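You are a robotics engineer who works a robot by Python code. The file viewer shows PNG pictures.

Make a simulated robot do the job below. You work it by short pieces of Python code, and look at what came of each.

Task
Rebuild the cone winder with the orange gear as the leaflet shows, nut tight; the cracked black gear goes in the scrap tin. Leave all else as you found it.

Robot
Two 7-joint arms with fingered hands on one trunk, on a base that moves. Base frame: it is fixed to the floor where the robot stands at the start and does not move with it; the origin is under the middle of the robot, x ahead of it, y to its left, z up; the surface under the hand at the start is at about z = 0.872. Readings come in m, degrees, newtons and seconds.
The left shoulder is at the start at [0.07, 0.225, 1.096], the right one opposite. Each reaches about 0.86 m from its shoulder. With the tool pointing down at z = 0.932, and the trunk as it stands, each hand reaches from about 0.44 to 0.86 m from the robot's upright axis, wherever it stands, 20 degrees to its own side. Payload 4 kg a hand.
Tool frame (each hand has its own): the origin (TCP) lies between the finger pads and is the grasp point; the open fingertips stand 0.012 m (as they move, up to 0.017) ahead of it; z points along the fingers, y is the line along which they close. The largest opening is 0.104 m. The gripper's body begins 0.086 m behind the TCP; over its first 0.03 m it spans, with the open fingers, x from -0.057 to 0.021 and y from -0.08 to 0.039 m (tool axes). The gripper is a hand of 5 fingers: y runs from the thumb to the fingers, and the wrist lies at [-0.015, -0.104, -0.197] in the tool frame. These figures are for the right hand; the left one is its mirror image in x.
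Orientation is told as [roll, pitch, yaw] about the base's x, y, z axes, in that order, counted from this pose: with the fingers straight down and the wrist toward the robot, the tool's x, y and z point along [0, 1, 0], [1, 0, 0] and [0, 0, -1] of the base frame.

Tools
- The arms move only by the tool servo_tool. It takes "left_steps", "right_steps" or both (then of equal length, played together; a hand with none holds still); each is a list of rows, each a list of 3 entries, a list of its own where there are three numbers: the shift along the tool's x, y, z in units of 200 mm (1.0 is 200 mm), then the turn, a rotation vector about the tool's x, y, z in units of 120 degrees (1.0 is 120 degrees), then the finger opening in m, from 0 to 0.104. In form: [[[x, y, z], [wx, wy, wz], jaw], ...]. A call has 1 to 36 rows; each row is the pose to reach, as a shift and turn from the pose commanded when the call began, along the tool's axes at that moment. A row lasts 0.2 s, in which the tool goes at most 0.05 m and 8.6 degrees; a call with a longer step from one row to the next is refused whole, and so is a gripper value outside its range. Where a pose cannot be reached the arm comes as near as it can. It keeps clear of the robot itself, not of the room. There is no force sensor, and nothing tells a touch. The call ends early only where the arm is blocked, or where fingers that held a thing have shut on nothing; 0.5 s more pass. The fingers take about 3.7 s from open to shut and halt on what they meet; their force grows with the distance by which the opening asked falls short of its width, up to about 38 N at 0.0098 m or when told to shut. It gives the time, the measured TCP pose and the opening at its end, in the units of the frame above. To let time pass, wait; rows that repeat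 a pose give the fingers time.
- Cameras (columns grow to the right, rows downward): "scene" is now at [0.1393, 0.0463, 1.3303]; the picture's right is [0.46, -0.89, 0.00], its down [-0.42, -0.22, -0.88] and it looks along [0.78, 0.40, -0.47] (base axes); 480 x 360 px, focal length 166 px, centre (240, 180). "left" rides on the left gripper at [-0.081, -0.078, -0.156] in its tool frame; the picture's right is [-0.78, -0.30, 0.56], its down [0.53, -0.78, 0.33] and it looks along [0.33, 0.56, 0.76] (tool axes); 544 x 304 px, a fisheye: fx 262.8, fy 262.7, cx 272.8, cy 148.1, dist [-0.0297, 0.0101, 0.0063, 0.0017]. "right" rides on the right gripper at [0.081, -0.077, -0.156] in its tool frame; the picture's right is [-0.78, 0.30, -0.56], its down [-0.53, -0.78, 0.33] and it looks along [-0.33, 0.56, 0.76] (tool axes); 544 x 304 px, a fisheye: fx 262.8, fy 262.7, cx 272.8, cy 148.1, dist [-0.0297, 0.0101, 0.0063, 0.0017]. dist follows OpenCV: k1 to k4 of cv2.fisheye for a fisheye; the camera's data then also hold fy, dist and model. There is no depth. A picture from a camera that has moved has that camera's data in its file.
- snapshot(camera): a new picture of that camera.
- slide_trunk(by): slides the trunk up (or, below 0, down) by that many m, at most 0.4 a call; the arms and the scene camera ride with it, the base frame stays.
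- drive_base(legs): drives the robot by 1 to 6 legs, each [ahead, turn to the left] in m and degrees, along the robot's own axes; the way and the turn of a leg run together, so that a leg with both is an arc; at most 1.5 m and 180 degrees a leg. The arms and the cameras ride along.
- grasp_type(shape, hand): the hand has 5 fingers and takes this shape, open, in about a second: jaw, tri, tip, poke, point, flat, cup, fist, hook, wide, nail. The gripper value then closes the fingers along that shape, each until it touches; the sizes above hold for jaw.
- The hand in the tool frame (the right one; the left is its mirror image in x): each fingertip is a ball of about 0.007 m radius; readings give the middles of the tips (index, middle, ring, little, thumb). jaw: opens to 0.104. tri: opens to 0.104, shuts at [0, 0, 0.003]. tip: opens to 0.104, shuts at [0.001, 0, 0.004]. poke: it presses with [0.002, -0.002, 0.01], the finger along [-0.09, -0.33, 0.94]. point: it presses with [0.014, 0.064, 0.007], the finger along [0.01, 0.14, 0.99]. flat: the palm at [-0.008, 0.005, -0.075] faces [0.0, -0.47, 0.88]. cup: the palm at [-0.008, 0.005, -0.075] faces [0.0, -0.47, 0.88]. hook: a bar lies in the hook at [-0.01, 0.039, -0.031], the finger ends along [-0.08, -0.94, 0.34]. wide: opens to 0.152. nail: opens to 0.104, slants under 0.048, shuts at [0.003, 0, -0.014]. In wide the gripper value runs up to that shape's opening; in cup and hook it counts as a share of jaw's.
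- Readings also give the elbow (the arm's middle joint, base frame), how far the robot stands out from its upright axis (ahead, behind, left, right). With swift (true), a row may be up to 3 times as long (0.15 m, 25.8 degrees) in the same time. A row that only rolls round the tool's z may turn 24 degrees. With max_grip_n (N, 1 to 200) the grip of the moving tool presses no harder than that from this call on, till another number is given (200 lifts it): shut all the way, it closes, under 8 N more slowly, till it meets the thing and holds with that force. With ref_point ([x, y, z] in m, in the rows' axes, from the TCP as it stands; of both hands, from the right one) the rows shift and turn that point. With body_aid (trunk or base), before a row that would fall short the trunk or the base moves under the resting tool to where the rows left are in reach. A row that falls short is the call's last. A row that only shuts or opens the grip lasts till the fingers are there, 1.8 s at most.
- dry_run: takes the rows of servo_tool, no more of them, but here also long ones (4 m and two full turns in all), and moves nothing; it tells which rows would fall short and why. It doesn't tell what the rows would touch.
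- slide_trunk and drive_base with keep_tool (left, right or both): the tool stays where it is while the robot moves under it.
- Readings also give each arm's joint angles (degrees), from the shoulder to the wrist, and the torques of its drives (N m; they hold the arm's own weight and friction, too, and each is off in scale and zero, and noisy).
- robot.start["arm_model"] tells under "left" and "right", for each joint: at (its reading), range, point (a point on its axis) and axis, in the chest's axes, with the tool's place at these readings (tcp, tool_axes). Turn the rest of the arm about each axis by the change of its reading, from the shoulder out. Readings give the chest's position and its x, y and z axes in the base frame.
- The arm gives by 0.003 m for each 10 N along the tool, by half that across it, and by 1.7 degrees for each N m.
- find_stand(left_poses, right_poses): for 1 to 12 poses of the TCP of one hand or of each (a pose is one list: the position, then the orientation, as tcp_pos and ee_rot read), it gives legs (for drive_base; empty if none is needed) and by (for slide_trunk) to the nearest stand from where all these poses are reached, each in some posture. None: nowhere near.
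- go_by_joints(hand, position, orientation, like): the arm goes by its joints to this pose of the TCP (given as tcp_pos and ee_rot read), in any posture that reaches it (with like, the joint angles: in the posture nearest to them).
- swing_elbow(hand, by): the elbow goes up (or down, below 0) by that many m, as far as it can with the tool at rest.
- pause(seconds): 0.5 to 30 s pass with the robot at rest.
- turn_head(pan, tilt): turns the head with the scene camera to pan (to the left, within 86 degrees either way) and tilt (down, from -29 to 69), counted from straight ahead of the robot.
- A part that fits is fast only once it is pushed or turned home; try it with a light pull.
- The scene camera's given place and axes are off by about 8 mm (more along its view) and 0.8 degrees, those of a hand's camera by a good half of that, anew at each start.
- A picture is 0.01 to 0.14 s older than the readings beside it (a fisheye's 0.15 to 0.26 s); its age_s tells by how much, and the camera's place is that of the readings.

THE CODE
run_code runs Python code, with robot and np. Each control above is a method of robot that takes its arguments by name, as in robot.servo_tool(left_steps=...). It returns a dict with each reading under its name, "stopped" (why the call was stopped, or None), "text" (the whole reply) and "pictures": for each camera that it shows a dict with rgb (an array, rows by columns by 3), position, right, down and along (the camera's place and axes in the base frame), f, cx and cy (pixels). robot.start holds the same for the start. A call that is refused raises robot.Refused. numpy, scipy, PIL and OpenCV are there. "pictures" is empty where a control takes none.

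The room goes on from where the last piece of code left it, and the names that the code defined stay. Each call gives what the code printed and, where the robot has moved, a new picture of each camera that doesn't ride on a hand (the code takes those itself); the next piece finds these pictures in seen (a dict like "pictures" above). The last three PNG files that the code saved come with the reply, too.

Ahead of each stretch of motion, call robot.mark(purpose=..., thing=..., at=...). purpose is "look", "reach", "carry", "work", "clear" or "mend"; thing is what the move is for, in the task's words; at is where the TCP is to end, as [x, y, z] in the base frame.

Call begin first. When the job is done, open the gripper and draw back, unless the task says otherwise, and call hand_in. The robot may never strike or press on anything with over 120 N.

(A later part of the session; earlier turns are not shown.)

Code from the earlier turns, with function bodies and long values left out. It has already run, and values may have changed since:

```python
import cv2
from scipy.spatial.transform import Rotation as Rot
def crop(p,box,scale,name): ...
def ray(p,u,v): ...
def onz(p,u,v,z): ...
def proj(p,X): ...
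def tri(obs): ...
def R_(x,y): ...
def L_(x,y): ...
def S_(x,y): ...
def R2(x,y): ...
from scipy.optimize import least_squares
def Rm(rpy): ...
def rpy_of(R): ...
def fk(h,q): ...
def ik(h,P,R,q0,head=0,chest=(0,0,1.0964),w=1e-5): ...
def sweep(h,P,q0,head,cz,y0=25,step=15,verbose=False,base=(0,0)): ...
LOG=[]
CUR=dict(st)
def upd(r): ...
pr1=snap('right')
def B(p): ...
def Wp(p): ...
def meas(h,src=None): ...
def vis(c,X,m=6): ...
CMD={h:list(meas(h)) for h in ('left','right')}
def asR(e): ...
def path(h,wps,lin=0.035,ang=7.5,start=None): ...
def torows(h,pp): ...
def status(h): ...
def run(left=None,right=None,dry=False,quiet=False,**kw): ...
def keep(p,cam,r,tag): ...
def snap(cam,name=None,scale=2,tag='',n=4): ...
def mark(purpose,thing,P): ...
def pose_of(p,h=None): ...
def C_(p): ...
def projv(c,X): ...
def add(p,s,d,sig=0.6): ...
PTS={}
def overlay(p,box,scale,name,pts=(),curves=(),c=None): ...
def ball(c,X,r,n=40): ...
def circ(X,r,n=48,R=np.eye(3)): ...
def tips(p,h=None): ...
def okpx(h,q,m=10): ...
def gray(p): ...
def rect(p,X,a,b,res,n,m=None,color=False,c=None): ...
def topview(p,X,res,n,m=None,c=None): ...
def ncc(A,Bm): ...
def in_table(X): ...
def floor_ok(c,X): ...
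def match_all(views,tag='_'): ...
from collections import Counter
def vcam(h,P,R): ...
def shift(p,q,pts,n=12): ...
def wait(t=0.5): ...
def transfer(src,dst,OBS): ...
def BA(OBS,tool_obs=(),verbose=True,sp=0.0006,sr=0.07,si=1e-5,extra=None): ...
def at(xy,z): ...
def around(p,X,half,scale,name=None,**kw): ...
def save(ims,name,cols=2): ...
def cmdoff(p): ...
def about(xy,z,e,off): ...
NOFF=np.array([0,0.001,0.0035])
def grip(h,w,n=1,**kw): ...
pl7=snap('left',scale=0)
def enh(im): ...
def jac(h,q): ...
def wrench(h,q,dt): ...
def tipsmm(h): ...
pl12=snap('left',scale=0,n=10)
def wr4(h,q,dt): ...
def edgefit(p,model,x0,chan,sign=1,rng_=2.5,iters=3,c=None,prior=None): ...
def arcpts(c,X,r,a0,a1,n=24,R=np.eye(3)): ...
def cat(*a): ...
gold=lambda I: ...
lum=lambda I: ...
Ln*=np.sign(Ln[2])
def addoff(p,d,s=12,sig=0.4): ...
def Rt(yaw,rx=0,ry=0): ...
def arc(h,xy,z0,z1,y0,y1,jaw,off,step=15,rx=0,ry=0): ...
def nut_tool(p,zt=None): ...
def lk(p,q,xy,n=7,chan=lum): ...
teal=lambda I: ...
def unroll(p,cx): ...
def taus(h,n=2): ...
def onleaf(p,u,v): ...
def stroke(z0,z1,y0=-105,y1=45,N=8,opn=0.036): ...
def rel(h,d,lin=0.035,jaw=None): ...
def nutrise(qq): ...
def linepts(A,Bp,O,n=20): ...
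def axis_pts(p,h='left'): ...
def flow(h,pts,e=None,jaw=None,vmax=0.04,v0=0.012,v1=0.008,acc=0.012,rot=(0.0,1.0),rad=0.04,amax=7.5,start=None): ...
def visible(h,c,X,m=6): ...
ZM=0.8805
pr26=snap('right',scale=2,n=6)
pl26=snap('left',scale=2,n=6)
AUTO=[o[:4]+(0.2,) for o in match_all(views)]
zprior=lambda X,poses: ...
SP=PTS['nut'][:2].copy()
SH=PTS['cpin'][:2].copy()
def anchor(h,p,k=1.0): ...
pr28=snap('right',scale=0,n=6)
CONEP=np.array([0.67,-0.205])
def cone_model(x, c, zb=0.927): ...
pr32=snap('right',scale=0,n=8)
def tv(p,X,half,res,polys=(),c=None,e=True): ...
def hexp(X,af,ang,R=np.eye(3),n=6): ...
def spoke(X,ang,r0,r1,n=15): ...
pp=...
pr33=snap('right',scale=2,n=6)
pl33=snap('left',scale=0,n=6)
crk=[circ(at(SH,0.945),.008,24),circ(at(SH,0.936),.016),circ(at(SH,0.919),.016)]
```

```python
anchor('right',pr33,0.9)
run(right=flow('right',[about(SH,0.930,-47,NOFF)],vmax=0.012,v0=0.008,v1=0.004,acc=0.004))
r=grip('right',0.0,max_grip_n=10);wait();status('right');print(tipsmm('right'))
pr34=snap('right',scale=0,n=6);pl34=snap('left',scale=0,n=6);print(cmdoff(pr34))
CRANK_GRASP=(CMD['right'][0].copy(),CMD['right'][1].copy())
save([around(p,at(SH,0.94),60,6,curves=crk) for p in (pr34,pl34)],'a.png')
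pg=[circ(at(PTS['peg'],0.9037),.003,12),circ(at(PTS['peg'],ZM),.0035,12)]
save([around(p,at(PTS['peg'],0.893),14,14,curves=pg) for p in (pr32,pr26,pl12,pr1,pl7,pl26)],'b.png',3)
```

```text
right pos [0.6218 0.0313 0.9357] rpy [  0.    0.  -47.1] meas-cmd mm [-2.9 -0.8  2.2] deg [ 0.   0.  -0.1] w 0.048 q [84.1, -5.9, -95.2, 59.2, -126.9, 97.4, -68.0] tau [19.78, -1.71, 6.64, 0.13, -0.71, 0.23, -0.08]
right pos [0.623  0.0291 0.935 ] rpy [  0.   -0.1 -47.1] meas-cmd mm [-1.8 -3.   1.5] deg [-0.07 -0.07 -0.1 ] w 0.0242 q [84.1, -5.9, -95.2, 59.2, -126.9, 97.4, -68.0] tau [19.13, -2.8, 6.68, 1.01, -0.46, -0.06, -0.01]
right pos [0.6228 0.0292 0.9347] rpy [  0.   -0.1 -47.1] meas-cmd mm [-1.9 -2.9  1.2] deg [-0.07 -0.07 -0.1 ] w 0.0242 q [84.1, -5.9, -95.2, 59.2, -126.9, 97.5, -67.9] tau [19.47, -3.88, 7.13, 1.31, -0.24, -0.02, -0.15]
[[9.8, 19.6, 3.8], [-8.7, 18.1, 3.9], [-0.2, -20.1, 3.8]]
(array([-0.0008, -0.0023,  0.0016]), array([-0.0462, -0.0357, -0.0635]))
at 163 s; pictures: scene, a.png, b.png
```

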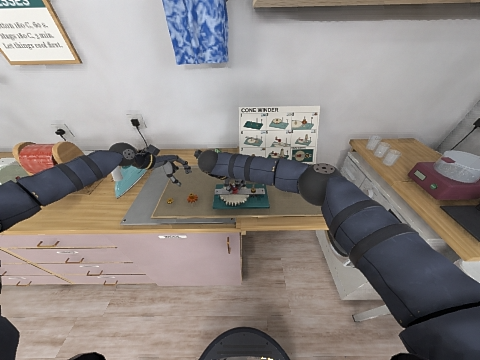

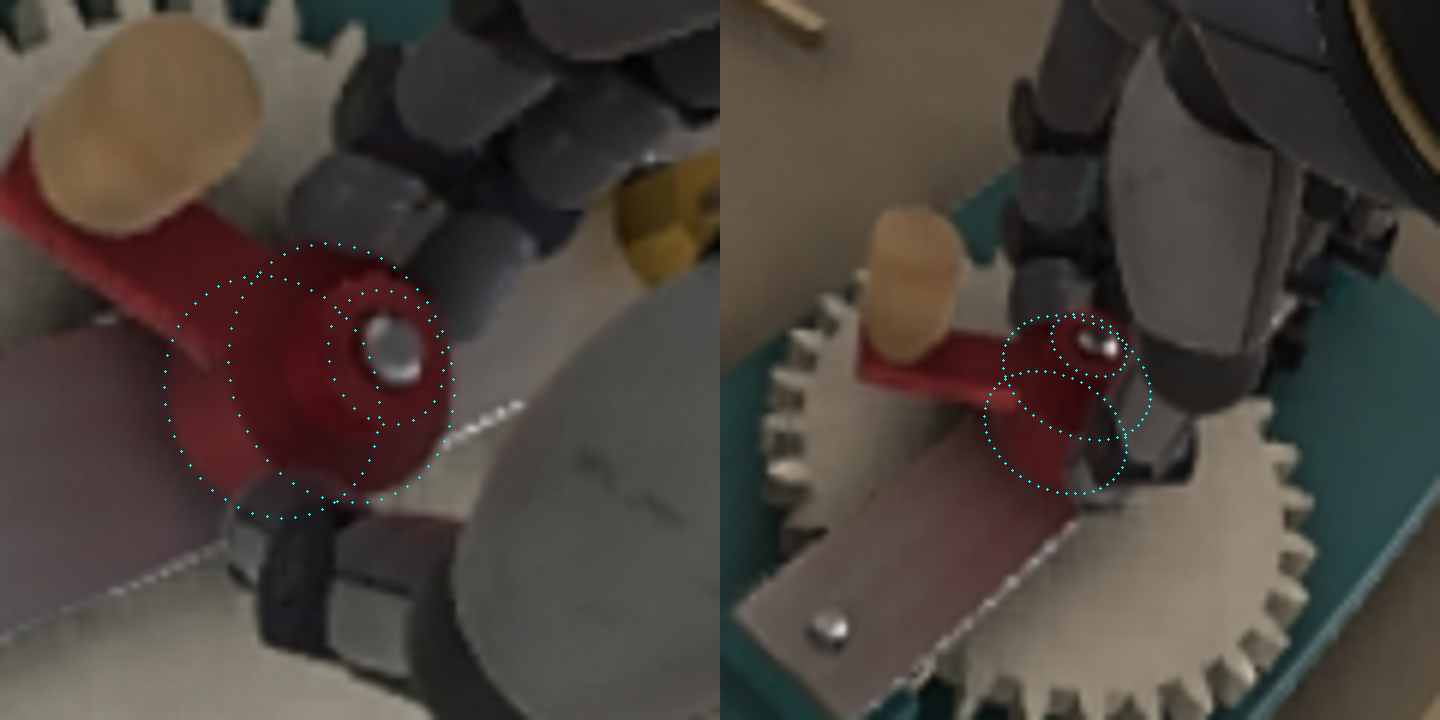

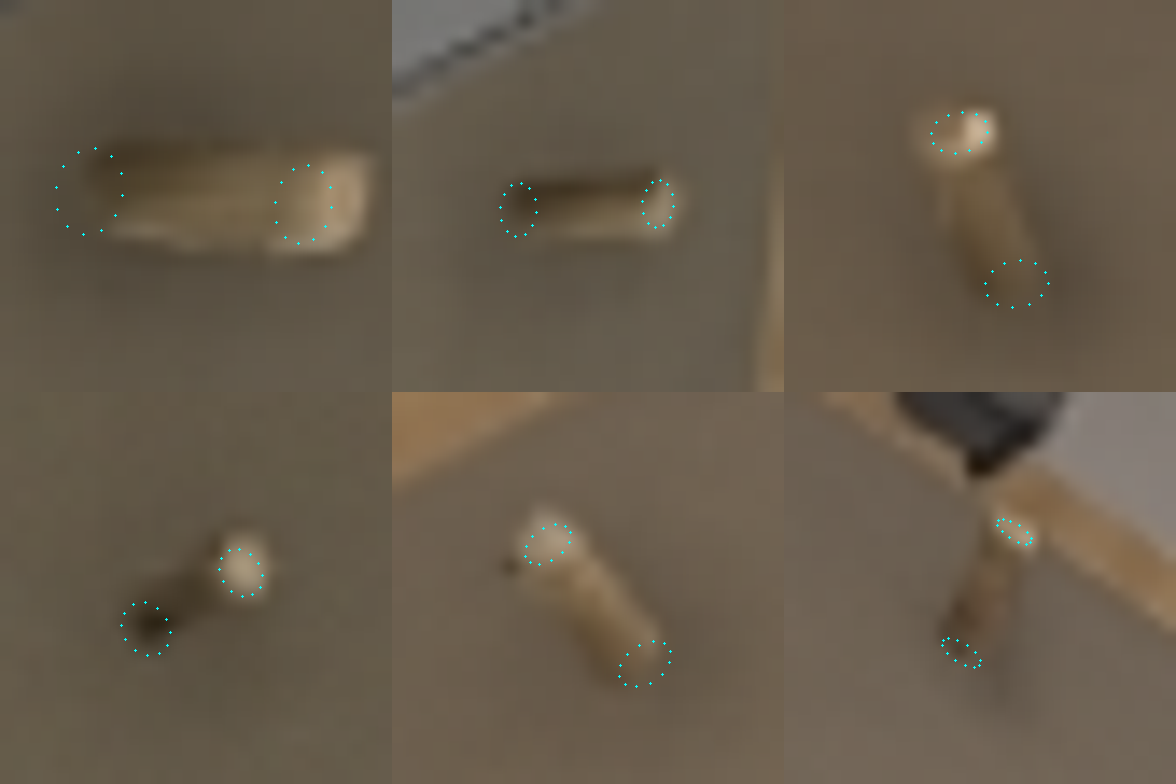

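```python
PEG=np.array([0.6142,-0.316])
mark('carry','crank',at(PEG,0.897))
P=CMD['right'][0]+[-0.0005,-0.001,0]
run(right=flow('right',[P+[0,0,0.034]],v0=0.002,acc=0.002,vmax=0.008,v1=0.008));print(tipsmm('right'));wait()
pr35=snap('right',scale=0,n=6);pl35=snap('left',scale=0,n=6)
save([overlay(p,(190,130,310,250),6,None) for p in (pr34,pr35)],'a.png')
```

```text
right pos [0.6229 0.0306 0.9704] rpy [  0.   -0.1 -47. ] meas-cmd mm [-1.3 -0.5  2.9] deg [-0.07 -0.07 -0.  ] w 0.0241 q [87.3, -5.4, -93.6, 60.6, -125.0, 99.9, -69.0] tau [19.23, -1.05, 6.84, -0.41, -0.8, 0.35, 0.01]
[[9.8, 19.6, 3.8], [-8.7, 18.1, 3.9], [-0.5, -20.1, 3.4]]
at 166 s; pictures: scene, a.png
```

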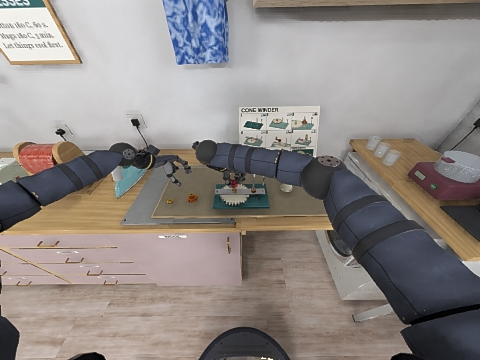

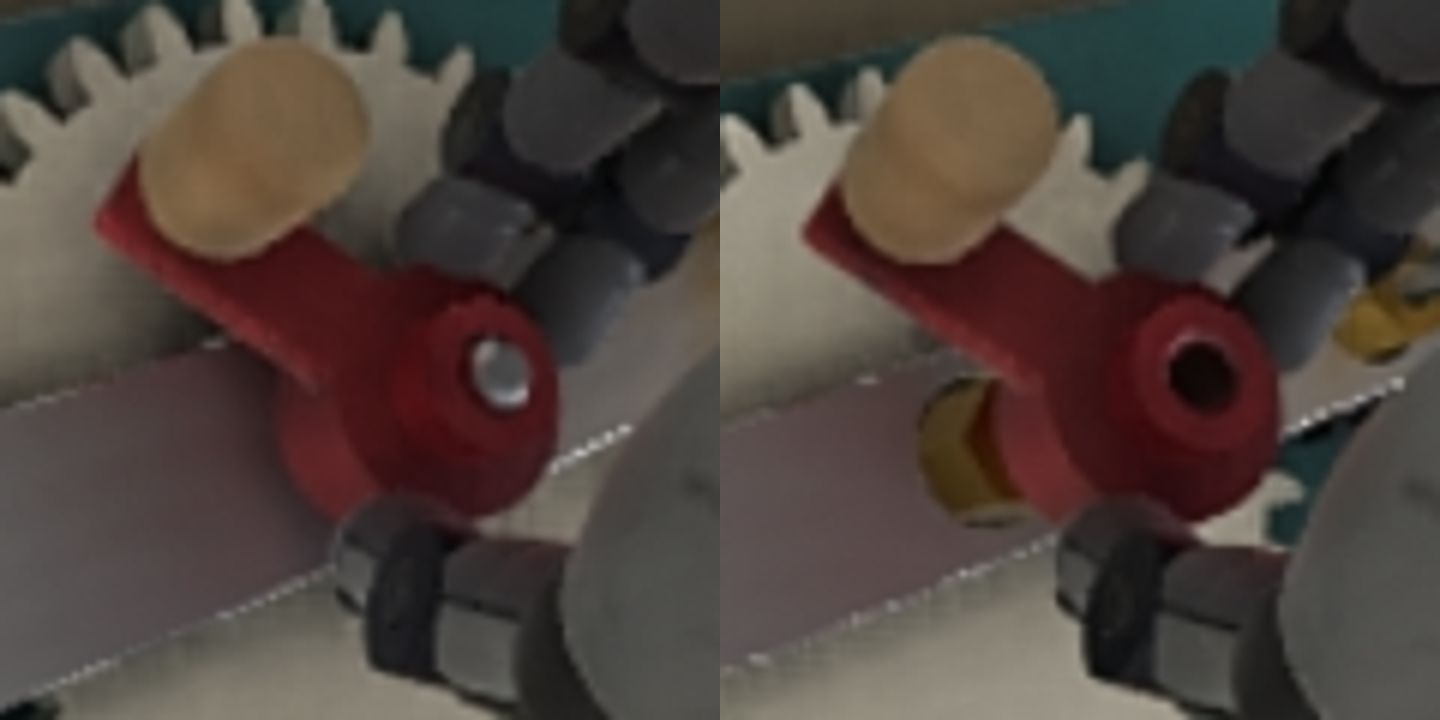

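```python
CMD['right'][0]=CMD['right'][0]+[-0.001,0,0.002]
P=CMD['right'][0]
pp=flow('right',[at(P,1.055),[0.61,-0.08,1.06],at(PEG,1.02),at(PEG,0.953)],-20,None,vmax=0.035,v0=0.008,v1=0.006,rot=(0.2,0.85),acc=0.008,rad=0.035)
run(right=pp,dry=True);run(right=pp);wait();status('right');print(tipsmm('right'))
pr36=snap('right',scale=2,n=8);pl36=snap('left',scale=0,n=6);print(cmdoff(pr36))
pg=[circ(at(PEG,0.906),.003,12),circ(at(PEG,ZM),.0037,12)]
overlay(pr36,(190,130,310,250),8,'a.png',curves=pg);
```

```text
17 rows every row is in reach
right fingertips at the last pose, as now bent (base frame): [[0.71, -0.017, 0.949], [0.708, -0.035, 0.949], [0.688, -0.053, 1.018], [0.689, -0.065, 1.024], [0.67, -0.029, 0.951]]
right pos [ 0.6165 -0.3179  0.9524] rpy [ -0.   -0.1 -20. ] meas-cmd mm [ 2.3 -1.9 -0.6] deg [-0.03 -0.09 -0.  ] w 0.0252 q [86.7, 55.3, -94.9, 97.6, -128.2, 67.6, -108.4] tau [16.12, 0.28, 9.12, 0.58, -0.73, -0.2, 0.02]
right pos [ 0.6153 -0.317   0.9523] rpy [  0.   -0.1 -20.1] meas-cmd mm [ 1.1 -1.  -0.7] deg [-0.03 -0.09 -0.1 ] w 0.0252 q [86.6, 55.3, -94.9, 97.8, -128.3, 67.7, -108.3] tau [16.03, 0.01, 8.79, 0.68, -0.64, -0.24, -0.09]
[[9.4, 19.9, 3.6], [-9.3, 18.3, 3.4], [-0.9, -21.3, 1.8]]
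(array([ 0.0008, -0.0015, -0.0013]), array([-0.0827, -0.1045, -0.0788]))
at 170 s; pictures: scene, right.png, a.png
```

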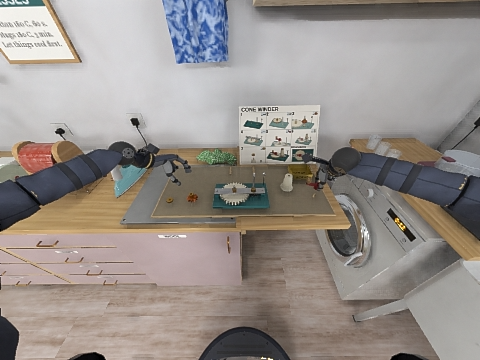

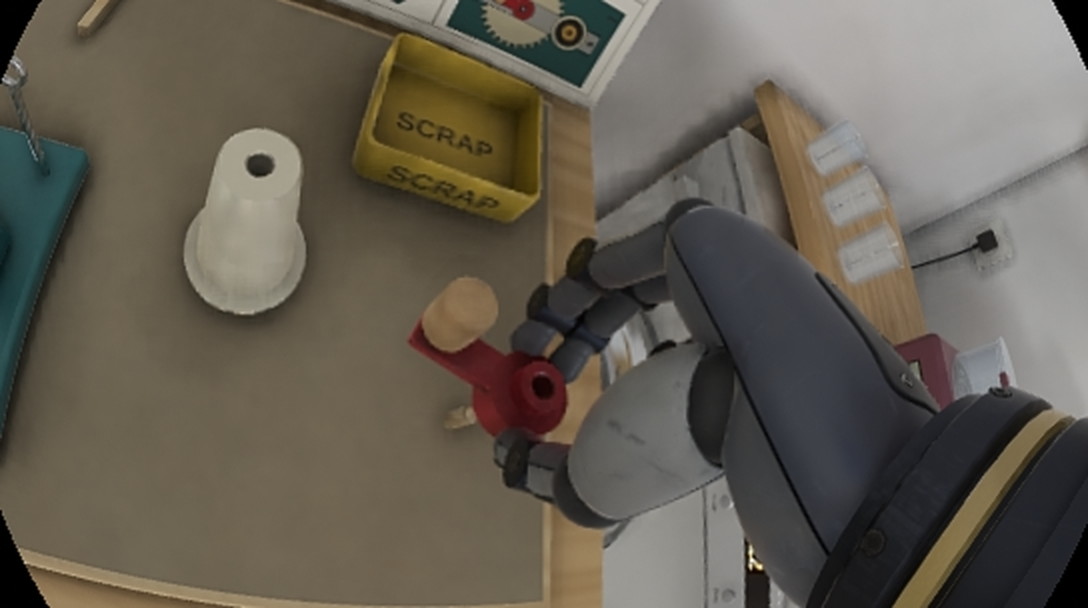

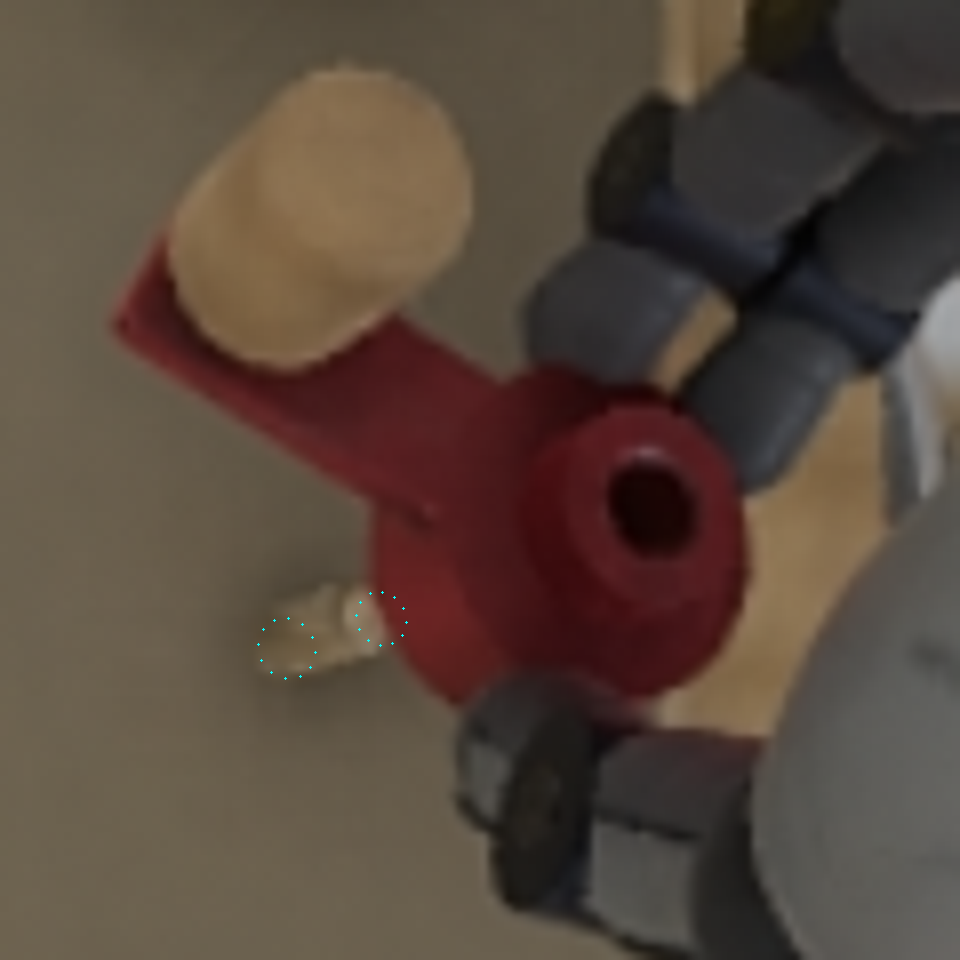

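```python
red=lambda I:(I[...,0]-I[...,1])/(I.sum(2)+30)*300
def tcam(h): return vcam(h,np.zeros(3),np.eye(3))
def crank_model(x,c,KR=0.040,KZ=0.0465):
    # x: bottom centre, tilt(2), yaw
    R=Rot.from_rotvec([x[3],x[4],0]).as_matrix()@Rot.from_rotvec([0,0,x[5]]).as_matrix();Bc=np.array(x[:3]);up=R[:,2]
    return cat(arcpts(c,Bc,.016,-25,25,10,R=R),arcpts(c,Bc+up*0.017,.016,85,150,12,R=R))
def rigid_fit(c,Xs,px,ctr,prior=(.002,.002,.001,.1,.1,.1),sig=0.4):
    Xs=np.array(Xs)-ctr
    f=lambda x:np.r_[((projv(c,ctr+x[:3]+Rot.from_rotvec(x[3:]).apply(Xs))-px)/sig).ravel(),x/np.array(prior)]
    s=least_squares(f,np.zeros(6),x_scale=1e-3);return s.x,np.round(s.fun[:-6],1)
def carry_pts(pa,pb,Xs,h=None):
    Pa,Ra=pa.get('pose') or pose_of(pa);Pb,Rb=pb.get('pose') or pose_of(pb)
    return (np.atleast_2d(Xs)-Pa)@Ra@Rb.T+Pb
def track(pa,pb,q,n=7,srch=7,chan=lum):
    A=chan(pa['rgb'].astype(np.float32));Bm=chan(pb['rgb'].astype(np.float32));q=tuple(map(float,q))
    r=cv2.matchTemplate(cv2.getRectSubPix(Bm,(2*(n+srch)+1,)*2,q),cv2.getRectSubPix(A,(2*n+1,)*2,q),cv2.TM_CCOEFF_NORMED)
    r=cv2.resize(r,None,fx=10,fy=10,interpolation=cv2.INTER_CUBIC);_,mx,_,(x,y)=cv2.minMaxLoc(r)
    return np.array(q)+[(x+.5)/10-.5-srch,(y+.5)/10-.5-srch],mx
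c34=C_(pr34)
f34=[(272.8,191.7,0.9465),(238.7,148.7,0.966),(206.3,166.5,0.933),(242.5,193.5,0.932)]
X=[onz(c34,u,v,z) for u,v,z in f34];print(np.array(X))
tr=[(np.array([270.9,192.9]),1),track(pr34,pr36,f34[1][:2],17,chan=red),track(pr34,pr36,f34[2][:2],6,chan=red),track(pr34,pr36,f34[3][:2],8,chan=red)];print(tr)
Xc=carry_pts(pr34,pr36,X+[at(X[0],0.932),at(X[0],0.919)]);x,res_=rigid_fit(C_(pr36),Xc[:4],np.array([t[0] for t in tr]),Xc[4]);print(x[:3]*1000,np.degrees(x[3:]),res_)
bore=Xc[4]+x[:3];print('bore',bore,'peg',onz(C_(pr36),190+378/8-.5,130+619/8-.5,0.906),pose_of(pr36)[0])
Rk=Rot.from_rotvec(x[3:]).as_matrix()
overlay(pr36,(190,130,310,250),8,'a.png',curves=[circ(bore+Rk@[0,0,dz],r_,R=Rk) for dz,r_ in ((-.013,.016),(.004,.016),(.0145,.0085),(.0145,.0045))]);
save([tv(pl36,at(SH,0.930),0.03,0.0001),tv(pr35,at(SH,0.930),0.03,0.0001)],'b.png')
```

```text
[[0.6262 0.0315 0.9465]
 [0.6573 0.0572 0.966 ]
 [0.658  0.0656 0.933 ]
 [0.6326 0.0461 0.932 ]]
[(array([270.9, 192.9]), 1), (array([235.45, 151.25]), 0.8701035380363464), (array([204.25, 169.65]), 0.9926086664199829), (array([235.15, 193.85]), 0.8930043578147888)]
[-0.5972  2.3322 -1.8254] [ 2.0189 -0.4733  1.7112] [-4.4 -0.2  0.8  0.5 -4.8 -2.9  8.9  2.4]
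bore [ 0.6156 -0.3127  0.9467] peg [ 0.6141 -0.3156  0.906 ] [ 0.615  -0.3175  0.9517]
at 170 s; pictures: a.png, b.png
```

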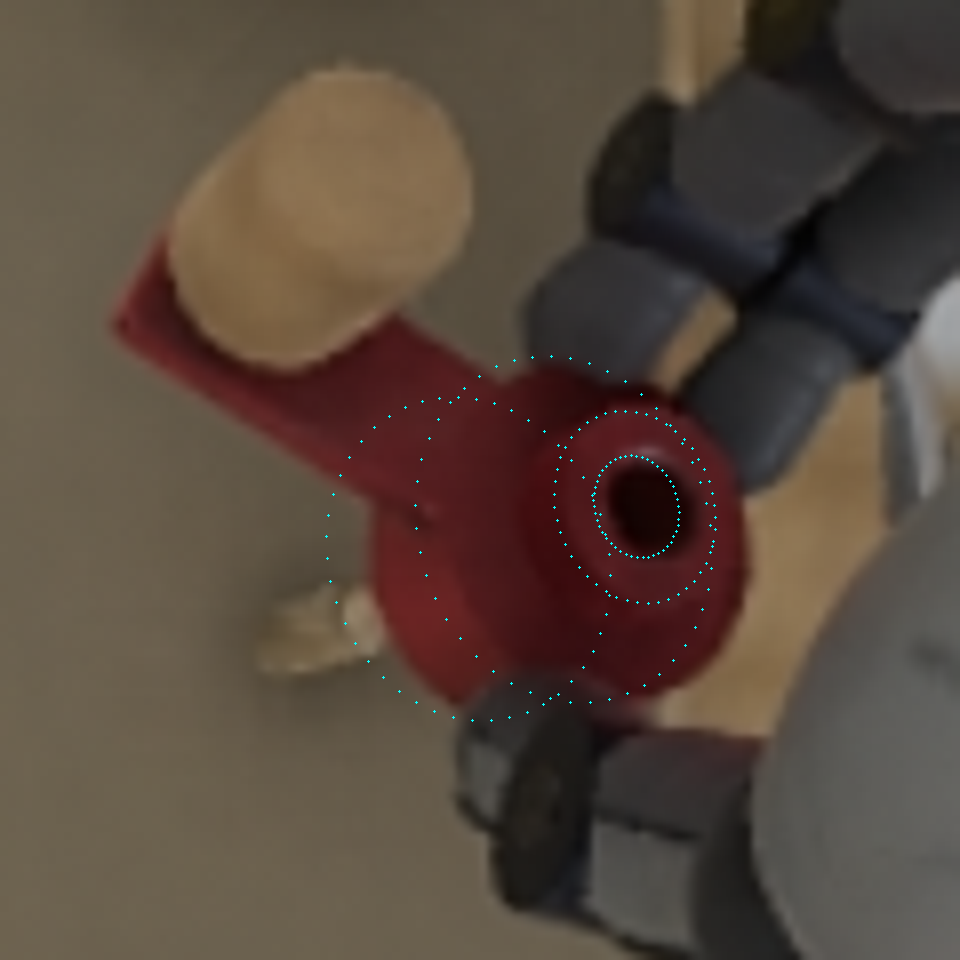

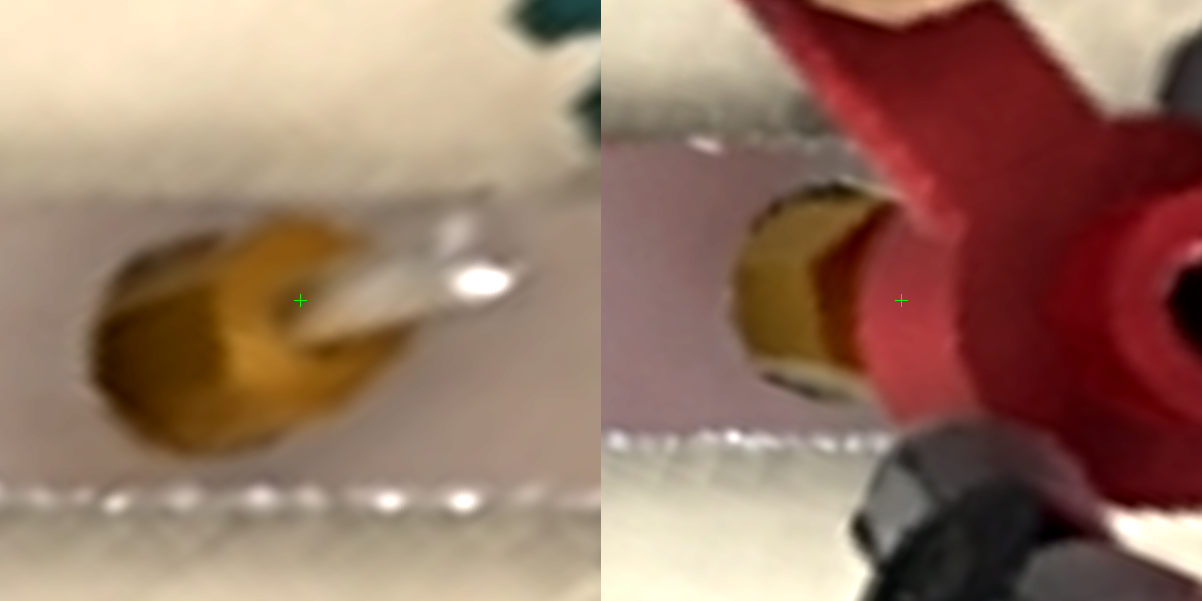

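```python
tr[3]=(np.array([242.6,194.1]),1)
x,res_=rigid_fit(C_(pr36),Xc[:4],np.array([t[0] for t in tr]),Xc[4],prior=(.002,.002,.0005,.1,.1,.1));print(x[:3]*1000,np.degrees(x[3:]),res_)
bore=Xc[4]+x[:3];print('bore',bore)
Rk=Rot.from_rotvec(x[3:]).as_matrix()
im1=overlay(pr36,(215,160,295,230),9,None,curves=[circ(bore+Rk@[0,0,dz],r_,R=Rk) for dz,r_ in ((-.013,.016),(.004,.016),(.0145,.0085),(.0145,.0045))])
im2=overlay(pr34,(215,160,295,230),9,None,curves=[circ(at(X[0],.932)+[0,0,dz],r_) for dz,r_ in ((-.013,.016),(.004,.016),(.0145,.0085),(.0145,.0045))])
save([im2,im1],'a.png')
```

```text
[-0.4238  0.3104 -0.2341] [-1.4047 -0.3847  1.6772] [ 2.2 -1.3 -0.4  0.5  0.6 -1.  -2.3  1.8]
bore [ 0.6158 -0.3147  0.9483]
at 170 s; pictures: a.png
```

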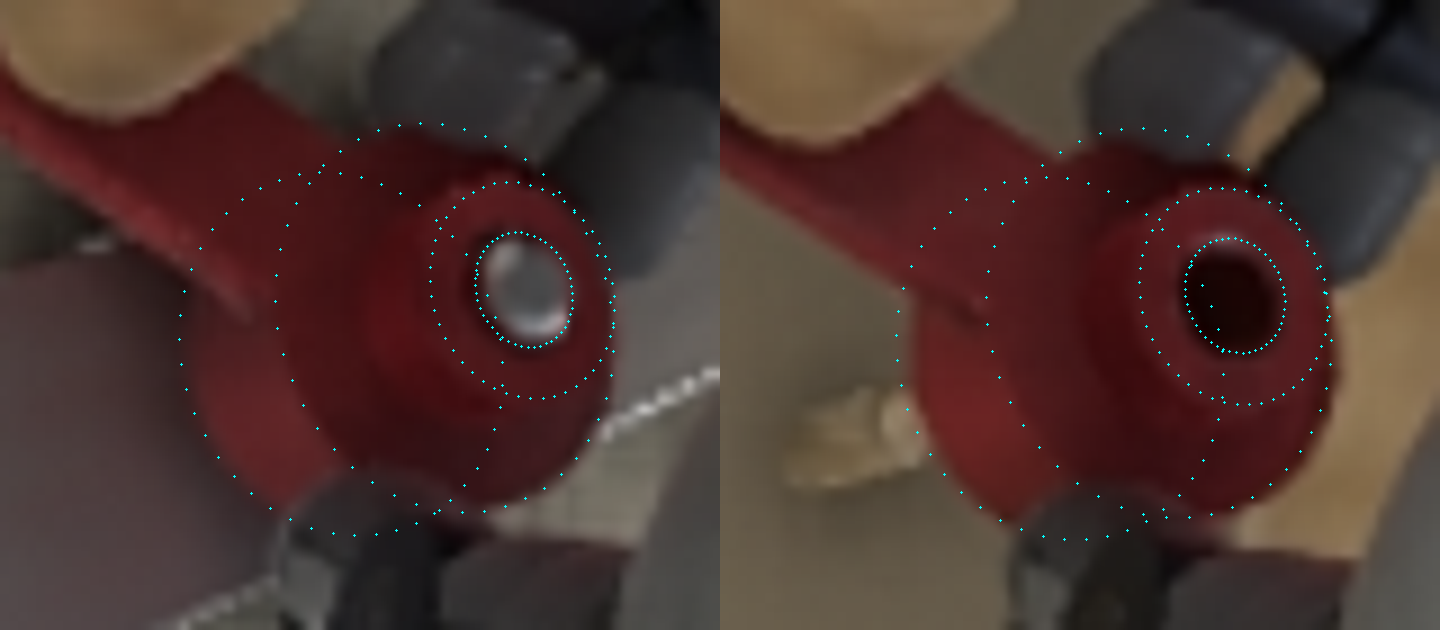

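```python
REFOF={}
for o in AUTO: REFOF.setdefault(o[1],[]).append(o[0])
MATL=[([0.5268,-0.35,ZM+.0003],[0.5268,0.35,ZM+.0003],[-1,0,0])]
def locate(p,near=(),ref=None,verbose=True,far=True,sp=0.0012,setpose=True):
    """refine the pose of picture p; near: (X, ref picture[, half size px]) patches taken as level"""
    h=p['cam'];P0,Ra=pose_of(p);pose=(P0,Ra)
    for it in range(2):
        c=vcam(h,*pose);Xs=[];qs=[];ws=[];tg=[]
        cand=[(n[0],n[1],np.array([0,0,1.]),n[2] if len(n)>2 else 10,'near') for n in near]
        if far:
            for n,ids in REFOF.items():
                X=PTS[n];ids=[i for i in ids if i!=p['id']]
                if not ids: continue
                rf=min((LOG[i] for i in ids),key=lambda q:np.linalg.norm(C_(q)['position']-c['position']))
                cand.append((X,rf,Ln if 'leaf' in n else np.array([0,0,1.]),11,n[1:5]))
        for X,rf,nrm,hs,t in cand:
            X=np.array(X,float)
            if t!='near' and not okpx(h,projv(c,X)[0],8): continue
            if t=='floo' and not floor_ok(c,X): continue
            a=np.cross(nrm,[1.,0,0]);a/=np.linalg.norm(a);b=np.cross(nrm,a);res=np.linalg.norm(X-c['position'])/263*.8
            m=ncc(rect(rf,X,a,b,res,hs),rect(p,X,a,b,res,hs+(7 if it==0 else 4),c=c))
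            if m and m[0]>0.75: Xs.append(X);qs.append(projv(c,X+res*(m[1]*a+m[2]*b))[0]);ws.append(0.25 if t=='near' else 0.4);tg.append(t)
        if not Xs: print('no matches');return
        Xs=np.array(Xs);qs=np.array(qs);ws=np.array(ws)[:,None]
        mk=lambda x:(P0+x[:3],Rot.from_rotvec(x[3:]).as_matrix()@Ra)
        f=lambda x:np.r_[((projv(vcam(h,*mk(x)),Xs)-qs)/ws).ravel(),x/np.array([sp]*3+[np.radians(.07)]*3)]
        s=least_squares(f,np.zeros(6),x_scale=1e-3,loss='soft_l1',f_scale=1.5);pose=mk(s.x)
    sd=np.sqrt(np.diag(np.linalg.inv(s.jac.T@s.jac)))
    if setpose: p['pose']=pose
    if verbose: print('loc',p['id'],dict(Counter(tg)),'d mm',np.round(s.x[:3]*1000,1),'deg',np.round(np.degrees(s.x[3:]),2),'sd',np.round(sd[:3]*1000,2),'rms',round(float(np.sqrt(np.mean(s.fun**2))),2),'pose',pose[0],'off',np.round((pose[0]-p['cmd'][h][0])*1000,1))
    return pose
for p in (pr28,pr32,pr33,pr34,pr35): locate(p,setpose=False)
locate(pr36,setpose=False)
run(right=flow('right',[CMD['right'][0]+[-0.0019,-0.0005,-0.012],CMD['right'][0]+[-0.0019,-0.0005,-0.035]],vmax=0.01,v0=0.006,v1=0.003,acc=0.003));wait()
pr37=snap('right',scale=0,n=8)
c=C_(pr36);NEAR=[(onz(c,129.7,82,0.964),pr36),(onz(c,222,67,0.882),pr36),(onz(c,210,62,0.882),pr36),(onz(c,236,72,0.882),pr36)]
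locate(pr37,NEAR,far=False)
print('bore',carry_pts(pr36,pr37,[0.616,-0.3153,0.9483]))
save([overlay(p,(190,130,310,250),6,None) for p in (pr36,pr37)],'a.png')
```

```text
loc 73 {'leaf': 32} d mm [ 0.9  0.5 -0.2] deg [0.03 0.01 0.  ] sd [0.56 0.42 0.48] rms 0.26 pose [ 0.6251 -0.0504  0.9775] off [ 0.8 -0.9 -1. ]
loc 81 {'leaf': 18} d mm [-0.4  0.5 -1.6] deg [ 0.03  0.03 -0.  ] sd [0.48 0.35 0.43] rms 0.34 pose [ 0.6687 -0.2062  0.9381] off [-1.3 -1.2 -1.4]
loc 83 {'leaf': 6} d mm [-0.7 -0.5  0.6] deg [-0.01 -0.01 -0.03] sd [0.75 0.89 0.69] rms 0.27 pose [0.6235 0.0315 0.9623] off [-1.2 -0.6 -3.2]
loc 85 {'leaf': 3} d mm [-1.  -0.6  0.1] deg [-0.    0.   -0.03] sd [0.86 1.1  0.71] rms 0.32 pose [0.6229 0.0292 0.9352] off [-1.8 -2.9  1.7]
loc 87 {'leaf': 8} d mm [-0.8  0.1 -0.3] deg [ 0.    0.01 -0.02] sd [0.73 0.83 0.67] rms 0.28 pose [0.6227 0.0303 0.9686] off [-1.6 -0.8  1.1]
no matches
right pos [ 0.6128 -0.3182  0.9195] rpy [ -0.   -0.1 -20. ] meas-cmd mm [ 0.5 -1.7  1.5] deg [-0.03 -0.09 -0.  ] w 0.0251 q [83.2, 55.1, -96.0, 97.1, -131.7, 64.7, -105.8] tau [15.68, -0.48, 9.09, -0.03, -0.76, -0.21, 0.01]
loc 91 {'near': 4} d mm [-0.3  0.6 -0.9] deg [ 0.02  0.17 -0.06] sd [0.46 0.18 0.59] rms 0.9 pose [ 0.613  -0.3184  0.9173] off [ 0.7 -1.9 -0.7]
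bore [[ 0.614  -0.3161  0.9139]]
at 172 s; pictures: scene, a.png
```

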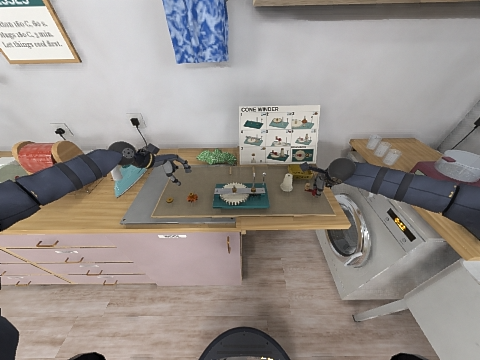

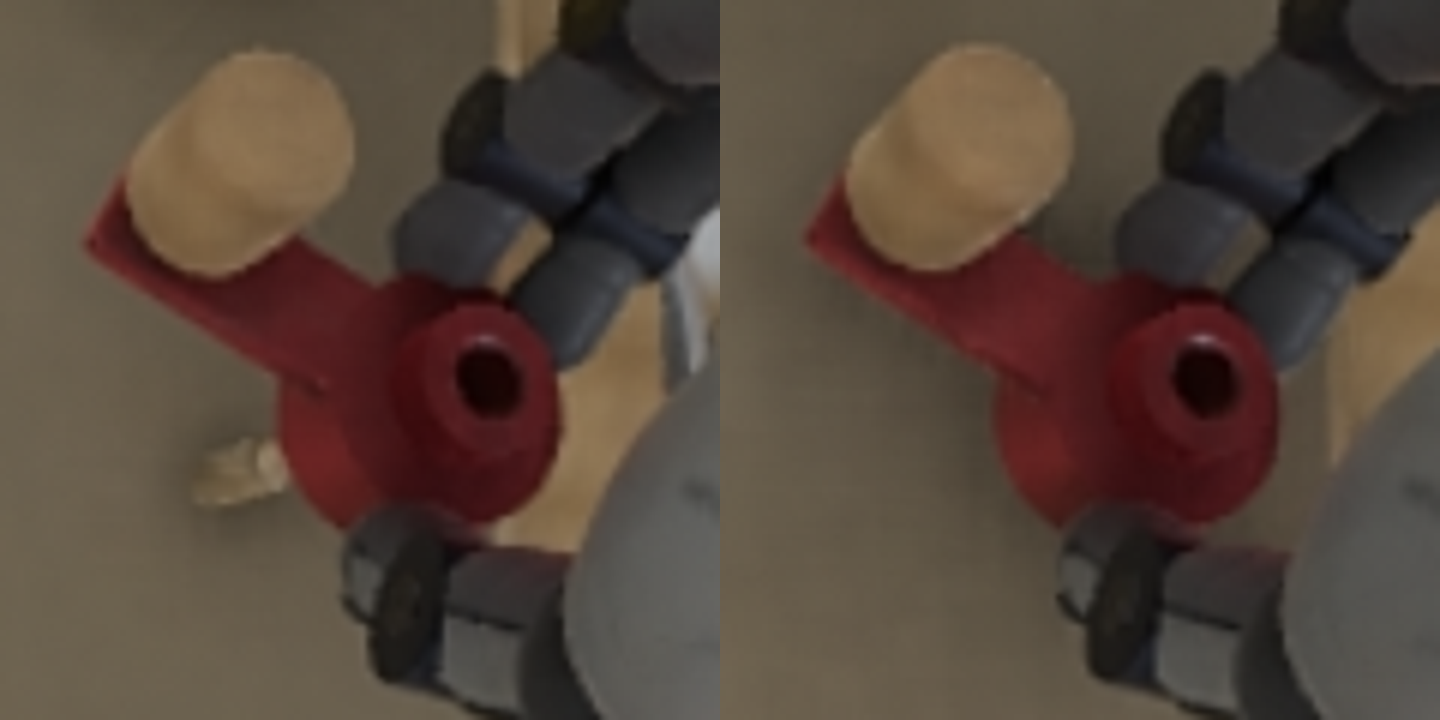

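```python
run(right=rel('right',[0,0,-0.012],0.003))
if CUR['right_joint torques'][0]>14.6:
    run(right=rel('right',[0,0,-0.0075],0.0025))
wait();status('right')
pr38=snap('right',scale=0,n=6)
save([overlay(p,(190,130,310,250),6,None) for p in (pr37,pr38)],'a.png')
```

```text
right pos [ 0.6128 -0.3166  0.9086] rpy [  0.1  -0.5 -20. ] meas-cmd mm [ 0.5 -0.1  2.6] deg [-0.08 -0.5   0.  ] w 0.0258 q [82.0, 54.7, -96.2, 96.5, -133.1, 63.6, -105.0] tau [11.87, 0.79, 6.34, -0.22, -0.21, 0.08, -0.06]
right pos [ 0.6128 -0.3169  0.9082] rpy [  0.1  -0.5 -20. ] meas-cmd mm [ 0.5 -0.4  2.2] deg [-0.08 -0.5   0.  ] w 0.0258 q [82.0, 54.7, -96.2, 96.5, -133.1, 63.6, -105.0] tau [12.48, 1.11, 6.61, 0.01, -0.24, 0.06, 0.0]
at 173 s; pictures: scene, a.png
```

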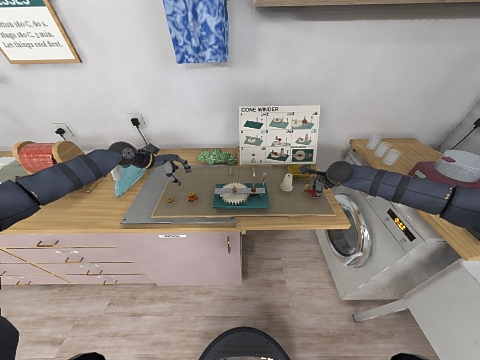

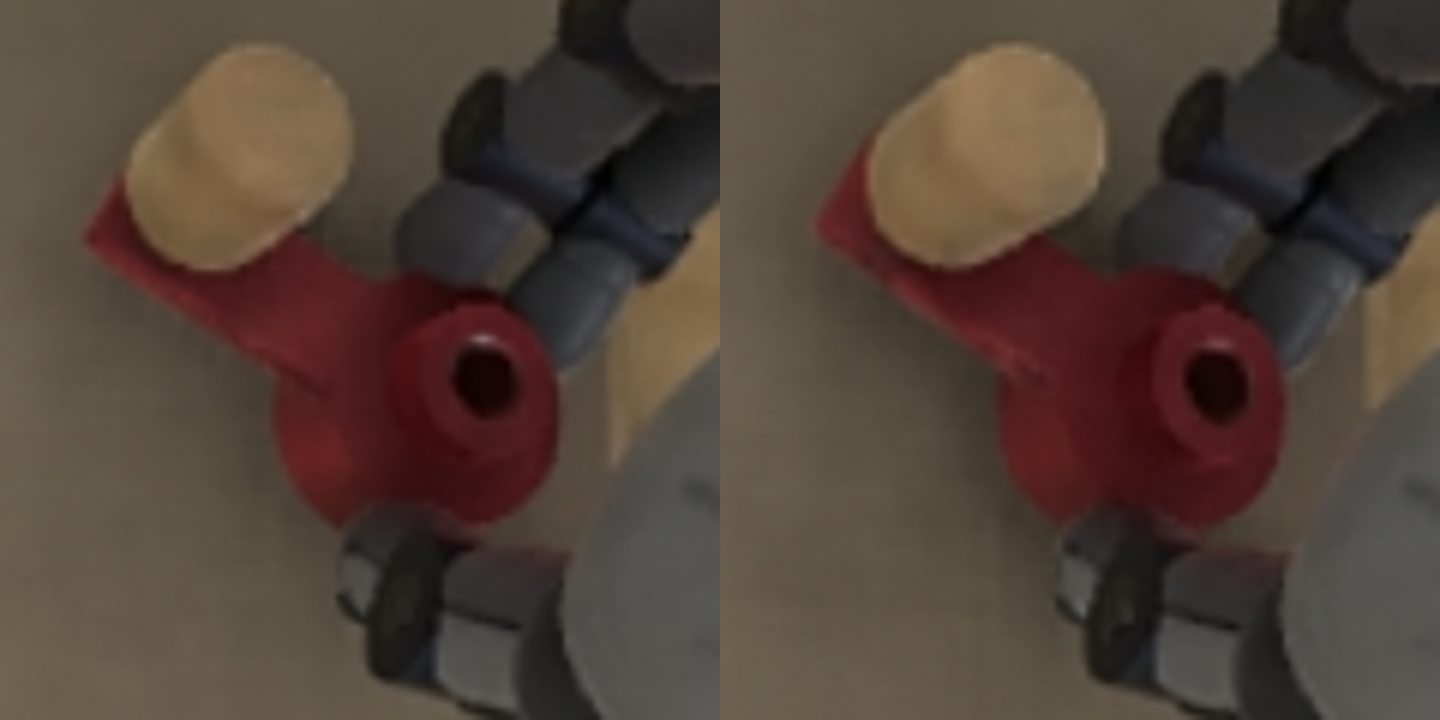

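```python
q=CUR['right_joint angles'];print(wr4('right',q,np.array([12.17,0.95,6.47,-0.1,-0.22,0.07,-0.03])-[15.6,-0.1,9.0,0.3,-0.72,-0.22,-0.02]))
locate(pr38,NEAR,far=False)
def crank_pose(p,hole,junc):
    px=np.array([hole,track(pr34,p,f34[1][:2],17,chan=red)[0],track(pr34,p,f34[2][:2],6,chan=red)[0],junc])
    Xc=carry_pts(pr34,p,X+[at(X[0],0.932)]);x,res_=rigid_fit(C_(p),Xc[:4],px,Xc[4],prior=(.001,.001,.001,.1,.1,.1));print(x[:3]*1000,np.degrees(x[3:]),res_,'bore',Xc[4]+x[:3])
g=lambda x,y:[190+x/6-.5,130+y/6-.5]
crank_pose(pr37,g(485,380),g(322,388));crank_pose(pr38,g(1217-720,385),g(1040-720,381))
for p in (pr32,pr36,pr26):
    x,e=edgefit(p,lambda x,c:cat(*[linepts(at(x[:2],0.893)+s*x[2]*n_,at(x[:2],0.902)+s*x[2]*n_,s*n_,8) for n_ in [np.cross([0,0,1.],(c['position']-at(PEG,0))*[1,1,0]/np.linalg.norm(c['position'][:2]-PEG))] for s in (1,-1)]),[*PEG,.0037],gold,1,rng_=2,prior=(.002,.002,.002))
    print(p['id'],x*1000,e,C_(p)['position'])
save([enh(around(p,at(PEG,0.898),14,22)) for p in (pr36,pr32)],'a.png')
```

```text
[ 0.09 -0.57 -6.29 -0.08]
loc 92 {'near': 4} d mm [ 0.1 -0.8 -0.1] deg [ 0.04  0.25 -0.08] sd [0.47 0.19 0.59] rms 1.16 pose [ 0.6132 -0.3177  0.908 ] off [ 0.9 -1.2  2. ]
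[-0.4393 -0.2631 -1.0037] [-2.2629  0.5672  0.3091] [ 3.2 -1.2 -0.5  0.4  0.9 -0.8 -3.5  1.3] bore [ 0.6138 -0.3161  0.9132]
[-0.3581 -0.1128 -0.2862] [-0.0558 -2.0239 -0.6595] [ 0.8 -1.6 -0.2  0.6  0.5 -1.2 -1.1  2.1] bore [ 0.614  -0.3154  0.9046]
81 [ 615.0505 -315.9693    4.0972] 0.6116807793023694 [ 0.6084 -0.116   1.0978]
89 [ 614.0308 -316.0376    4.639 ] 0.5020414271334962 [ 0.5714 -0.2175  1.1097]
70 [ 615.7879 -315.8737    2.4309] 0.2714862579683956 [0.5665 0.0435 1.2007]
at 173 s; pictures: a.png
```

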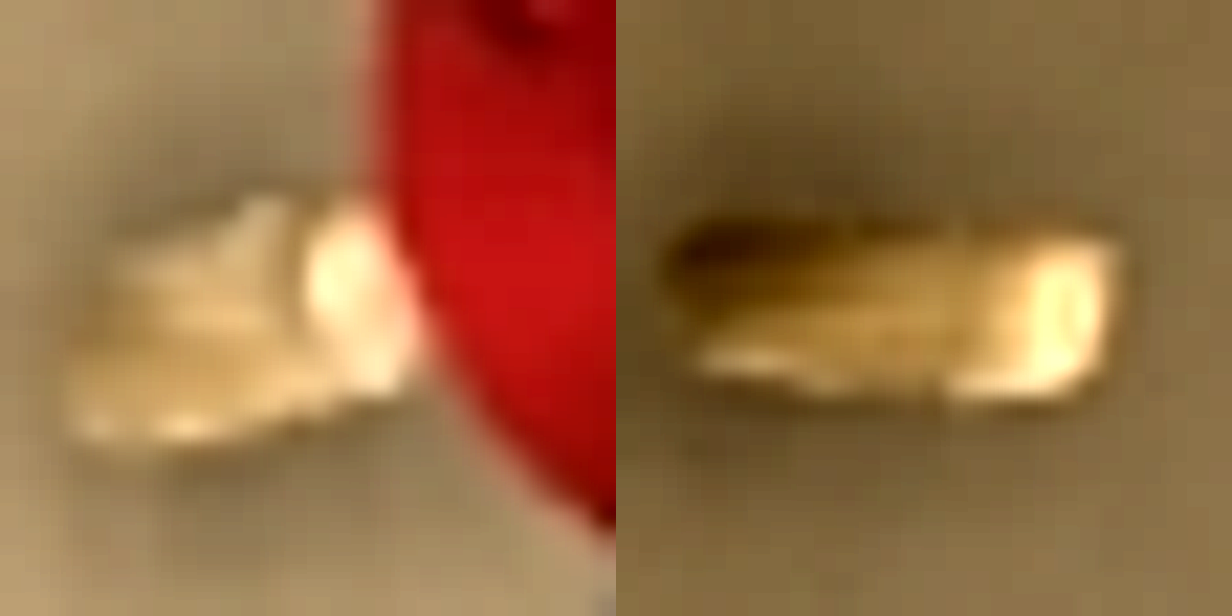

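```python
P=CMD['right'][0].copy()
run(right=path('right',[(P+[0.0003,0.0002,0.002],None,None),(P+[0.0011,0.0007,0.0025],None,None),(P+[0.0011,0.0007,0.0025],None,None),(P+[0.0011,0.0007,-0.0005],None,None,0.0015)]))
wait();status('right')
pr39=snap('right',scale=0,n=6);locate(pr39,NEAR,far=False)
save([overlay(p,(190,130,310,250),6,None) for p in (pr38,pr39)],'a.png')
```

```text
right pos [ 0.6134 -0.3173  0.9071] rpy [ -0.1  -0.1 -20. ] meas-cmd mm [-0.  -1.5  1.6] deg [-0.13 -0.06 -0.  ] w 0.0255 q [81.8, 54.4, -96.3, 96.2, -133.1, 63.6, -105.0] tau [14.92, 0.85, 8.23, 1.05, -0.66, -0.03, -0.05]
right pos [ 0.6133 -0.3173  0.907 ] rpy [ -0.1  -0.1 -20. ] meas-cmd mm [-0.1 -1.5  1.5] deg [-0.13 -0.06 -0.  ] w 0.0254 q [81.8, 54.4, -96.3, 96.2, -133.0, 63.6, -105.0] tau [15.77, 0.65, 8.19, 0.82, -0.51, 0.04, -0.07]
loc 93 {'near': 4} d mm [ 0.1 -0.3 -1.1] deg [ 0.04  0.31 -0.06] sd [0.48 0.18 0.59] rms 1.33 pose [ 0.6139 -0.3175  0.905 ] off [ 0.5 -1.7 -0.5]
at 175 s; pictures: scene, a.png
```

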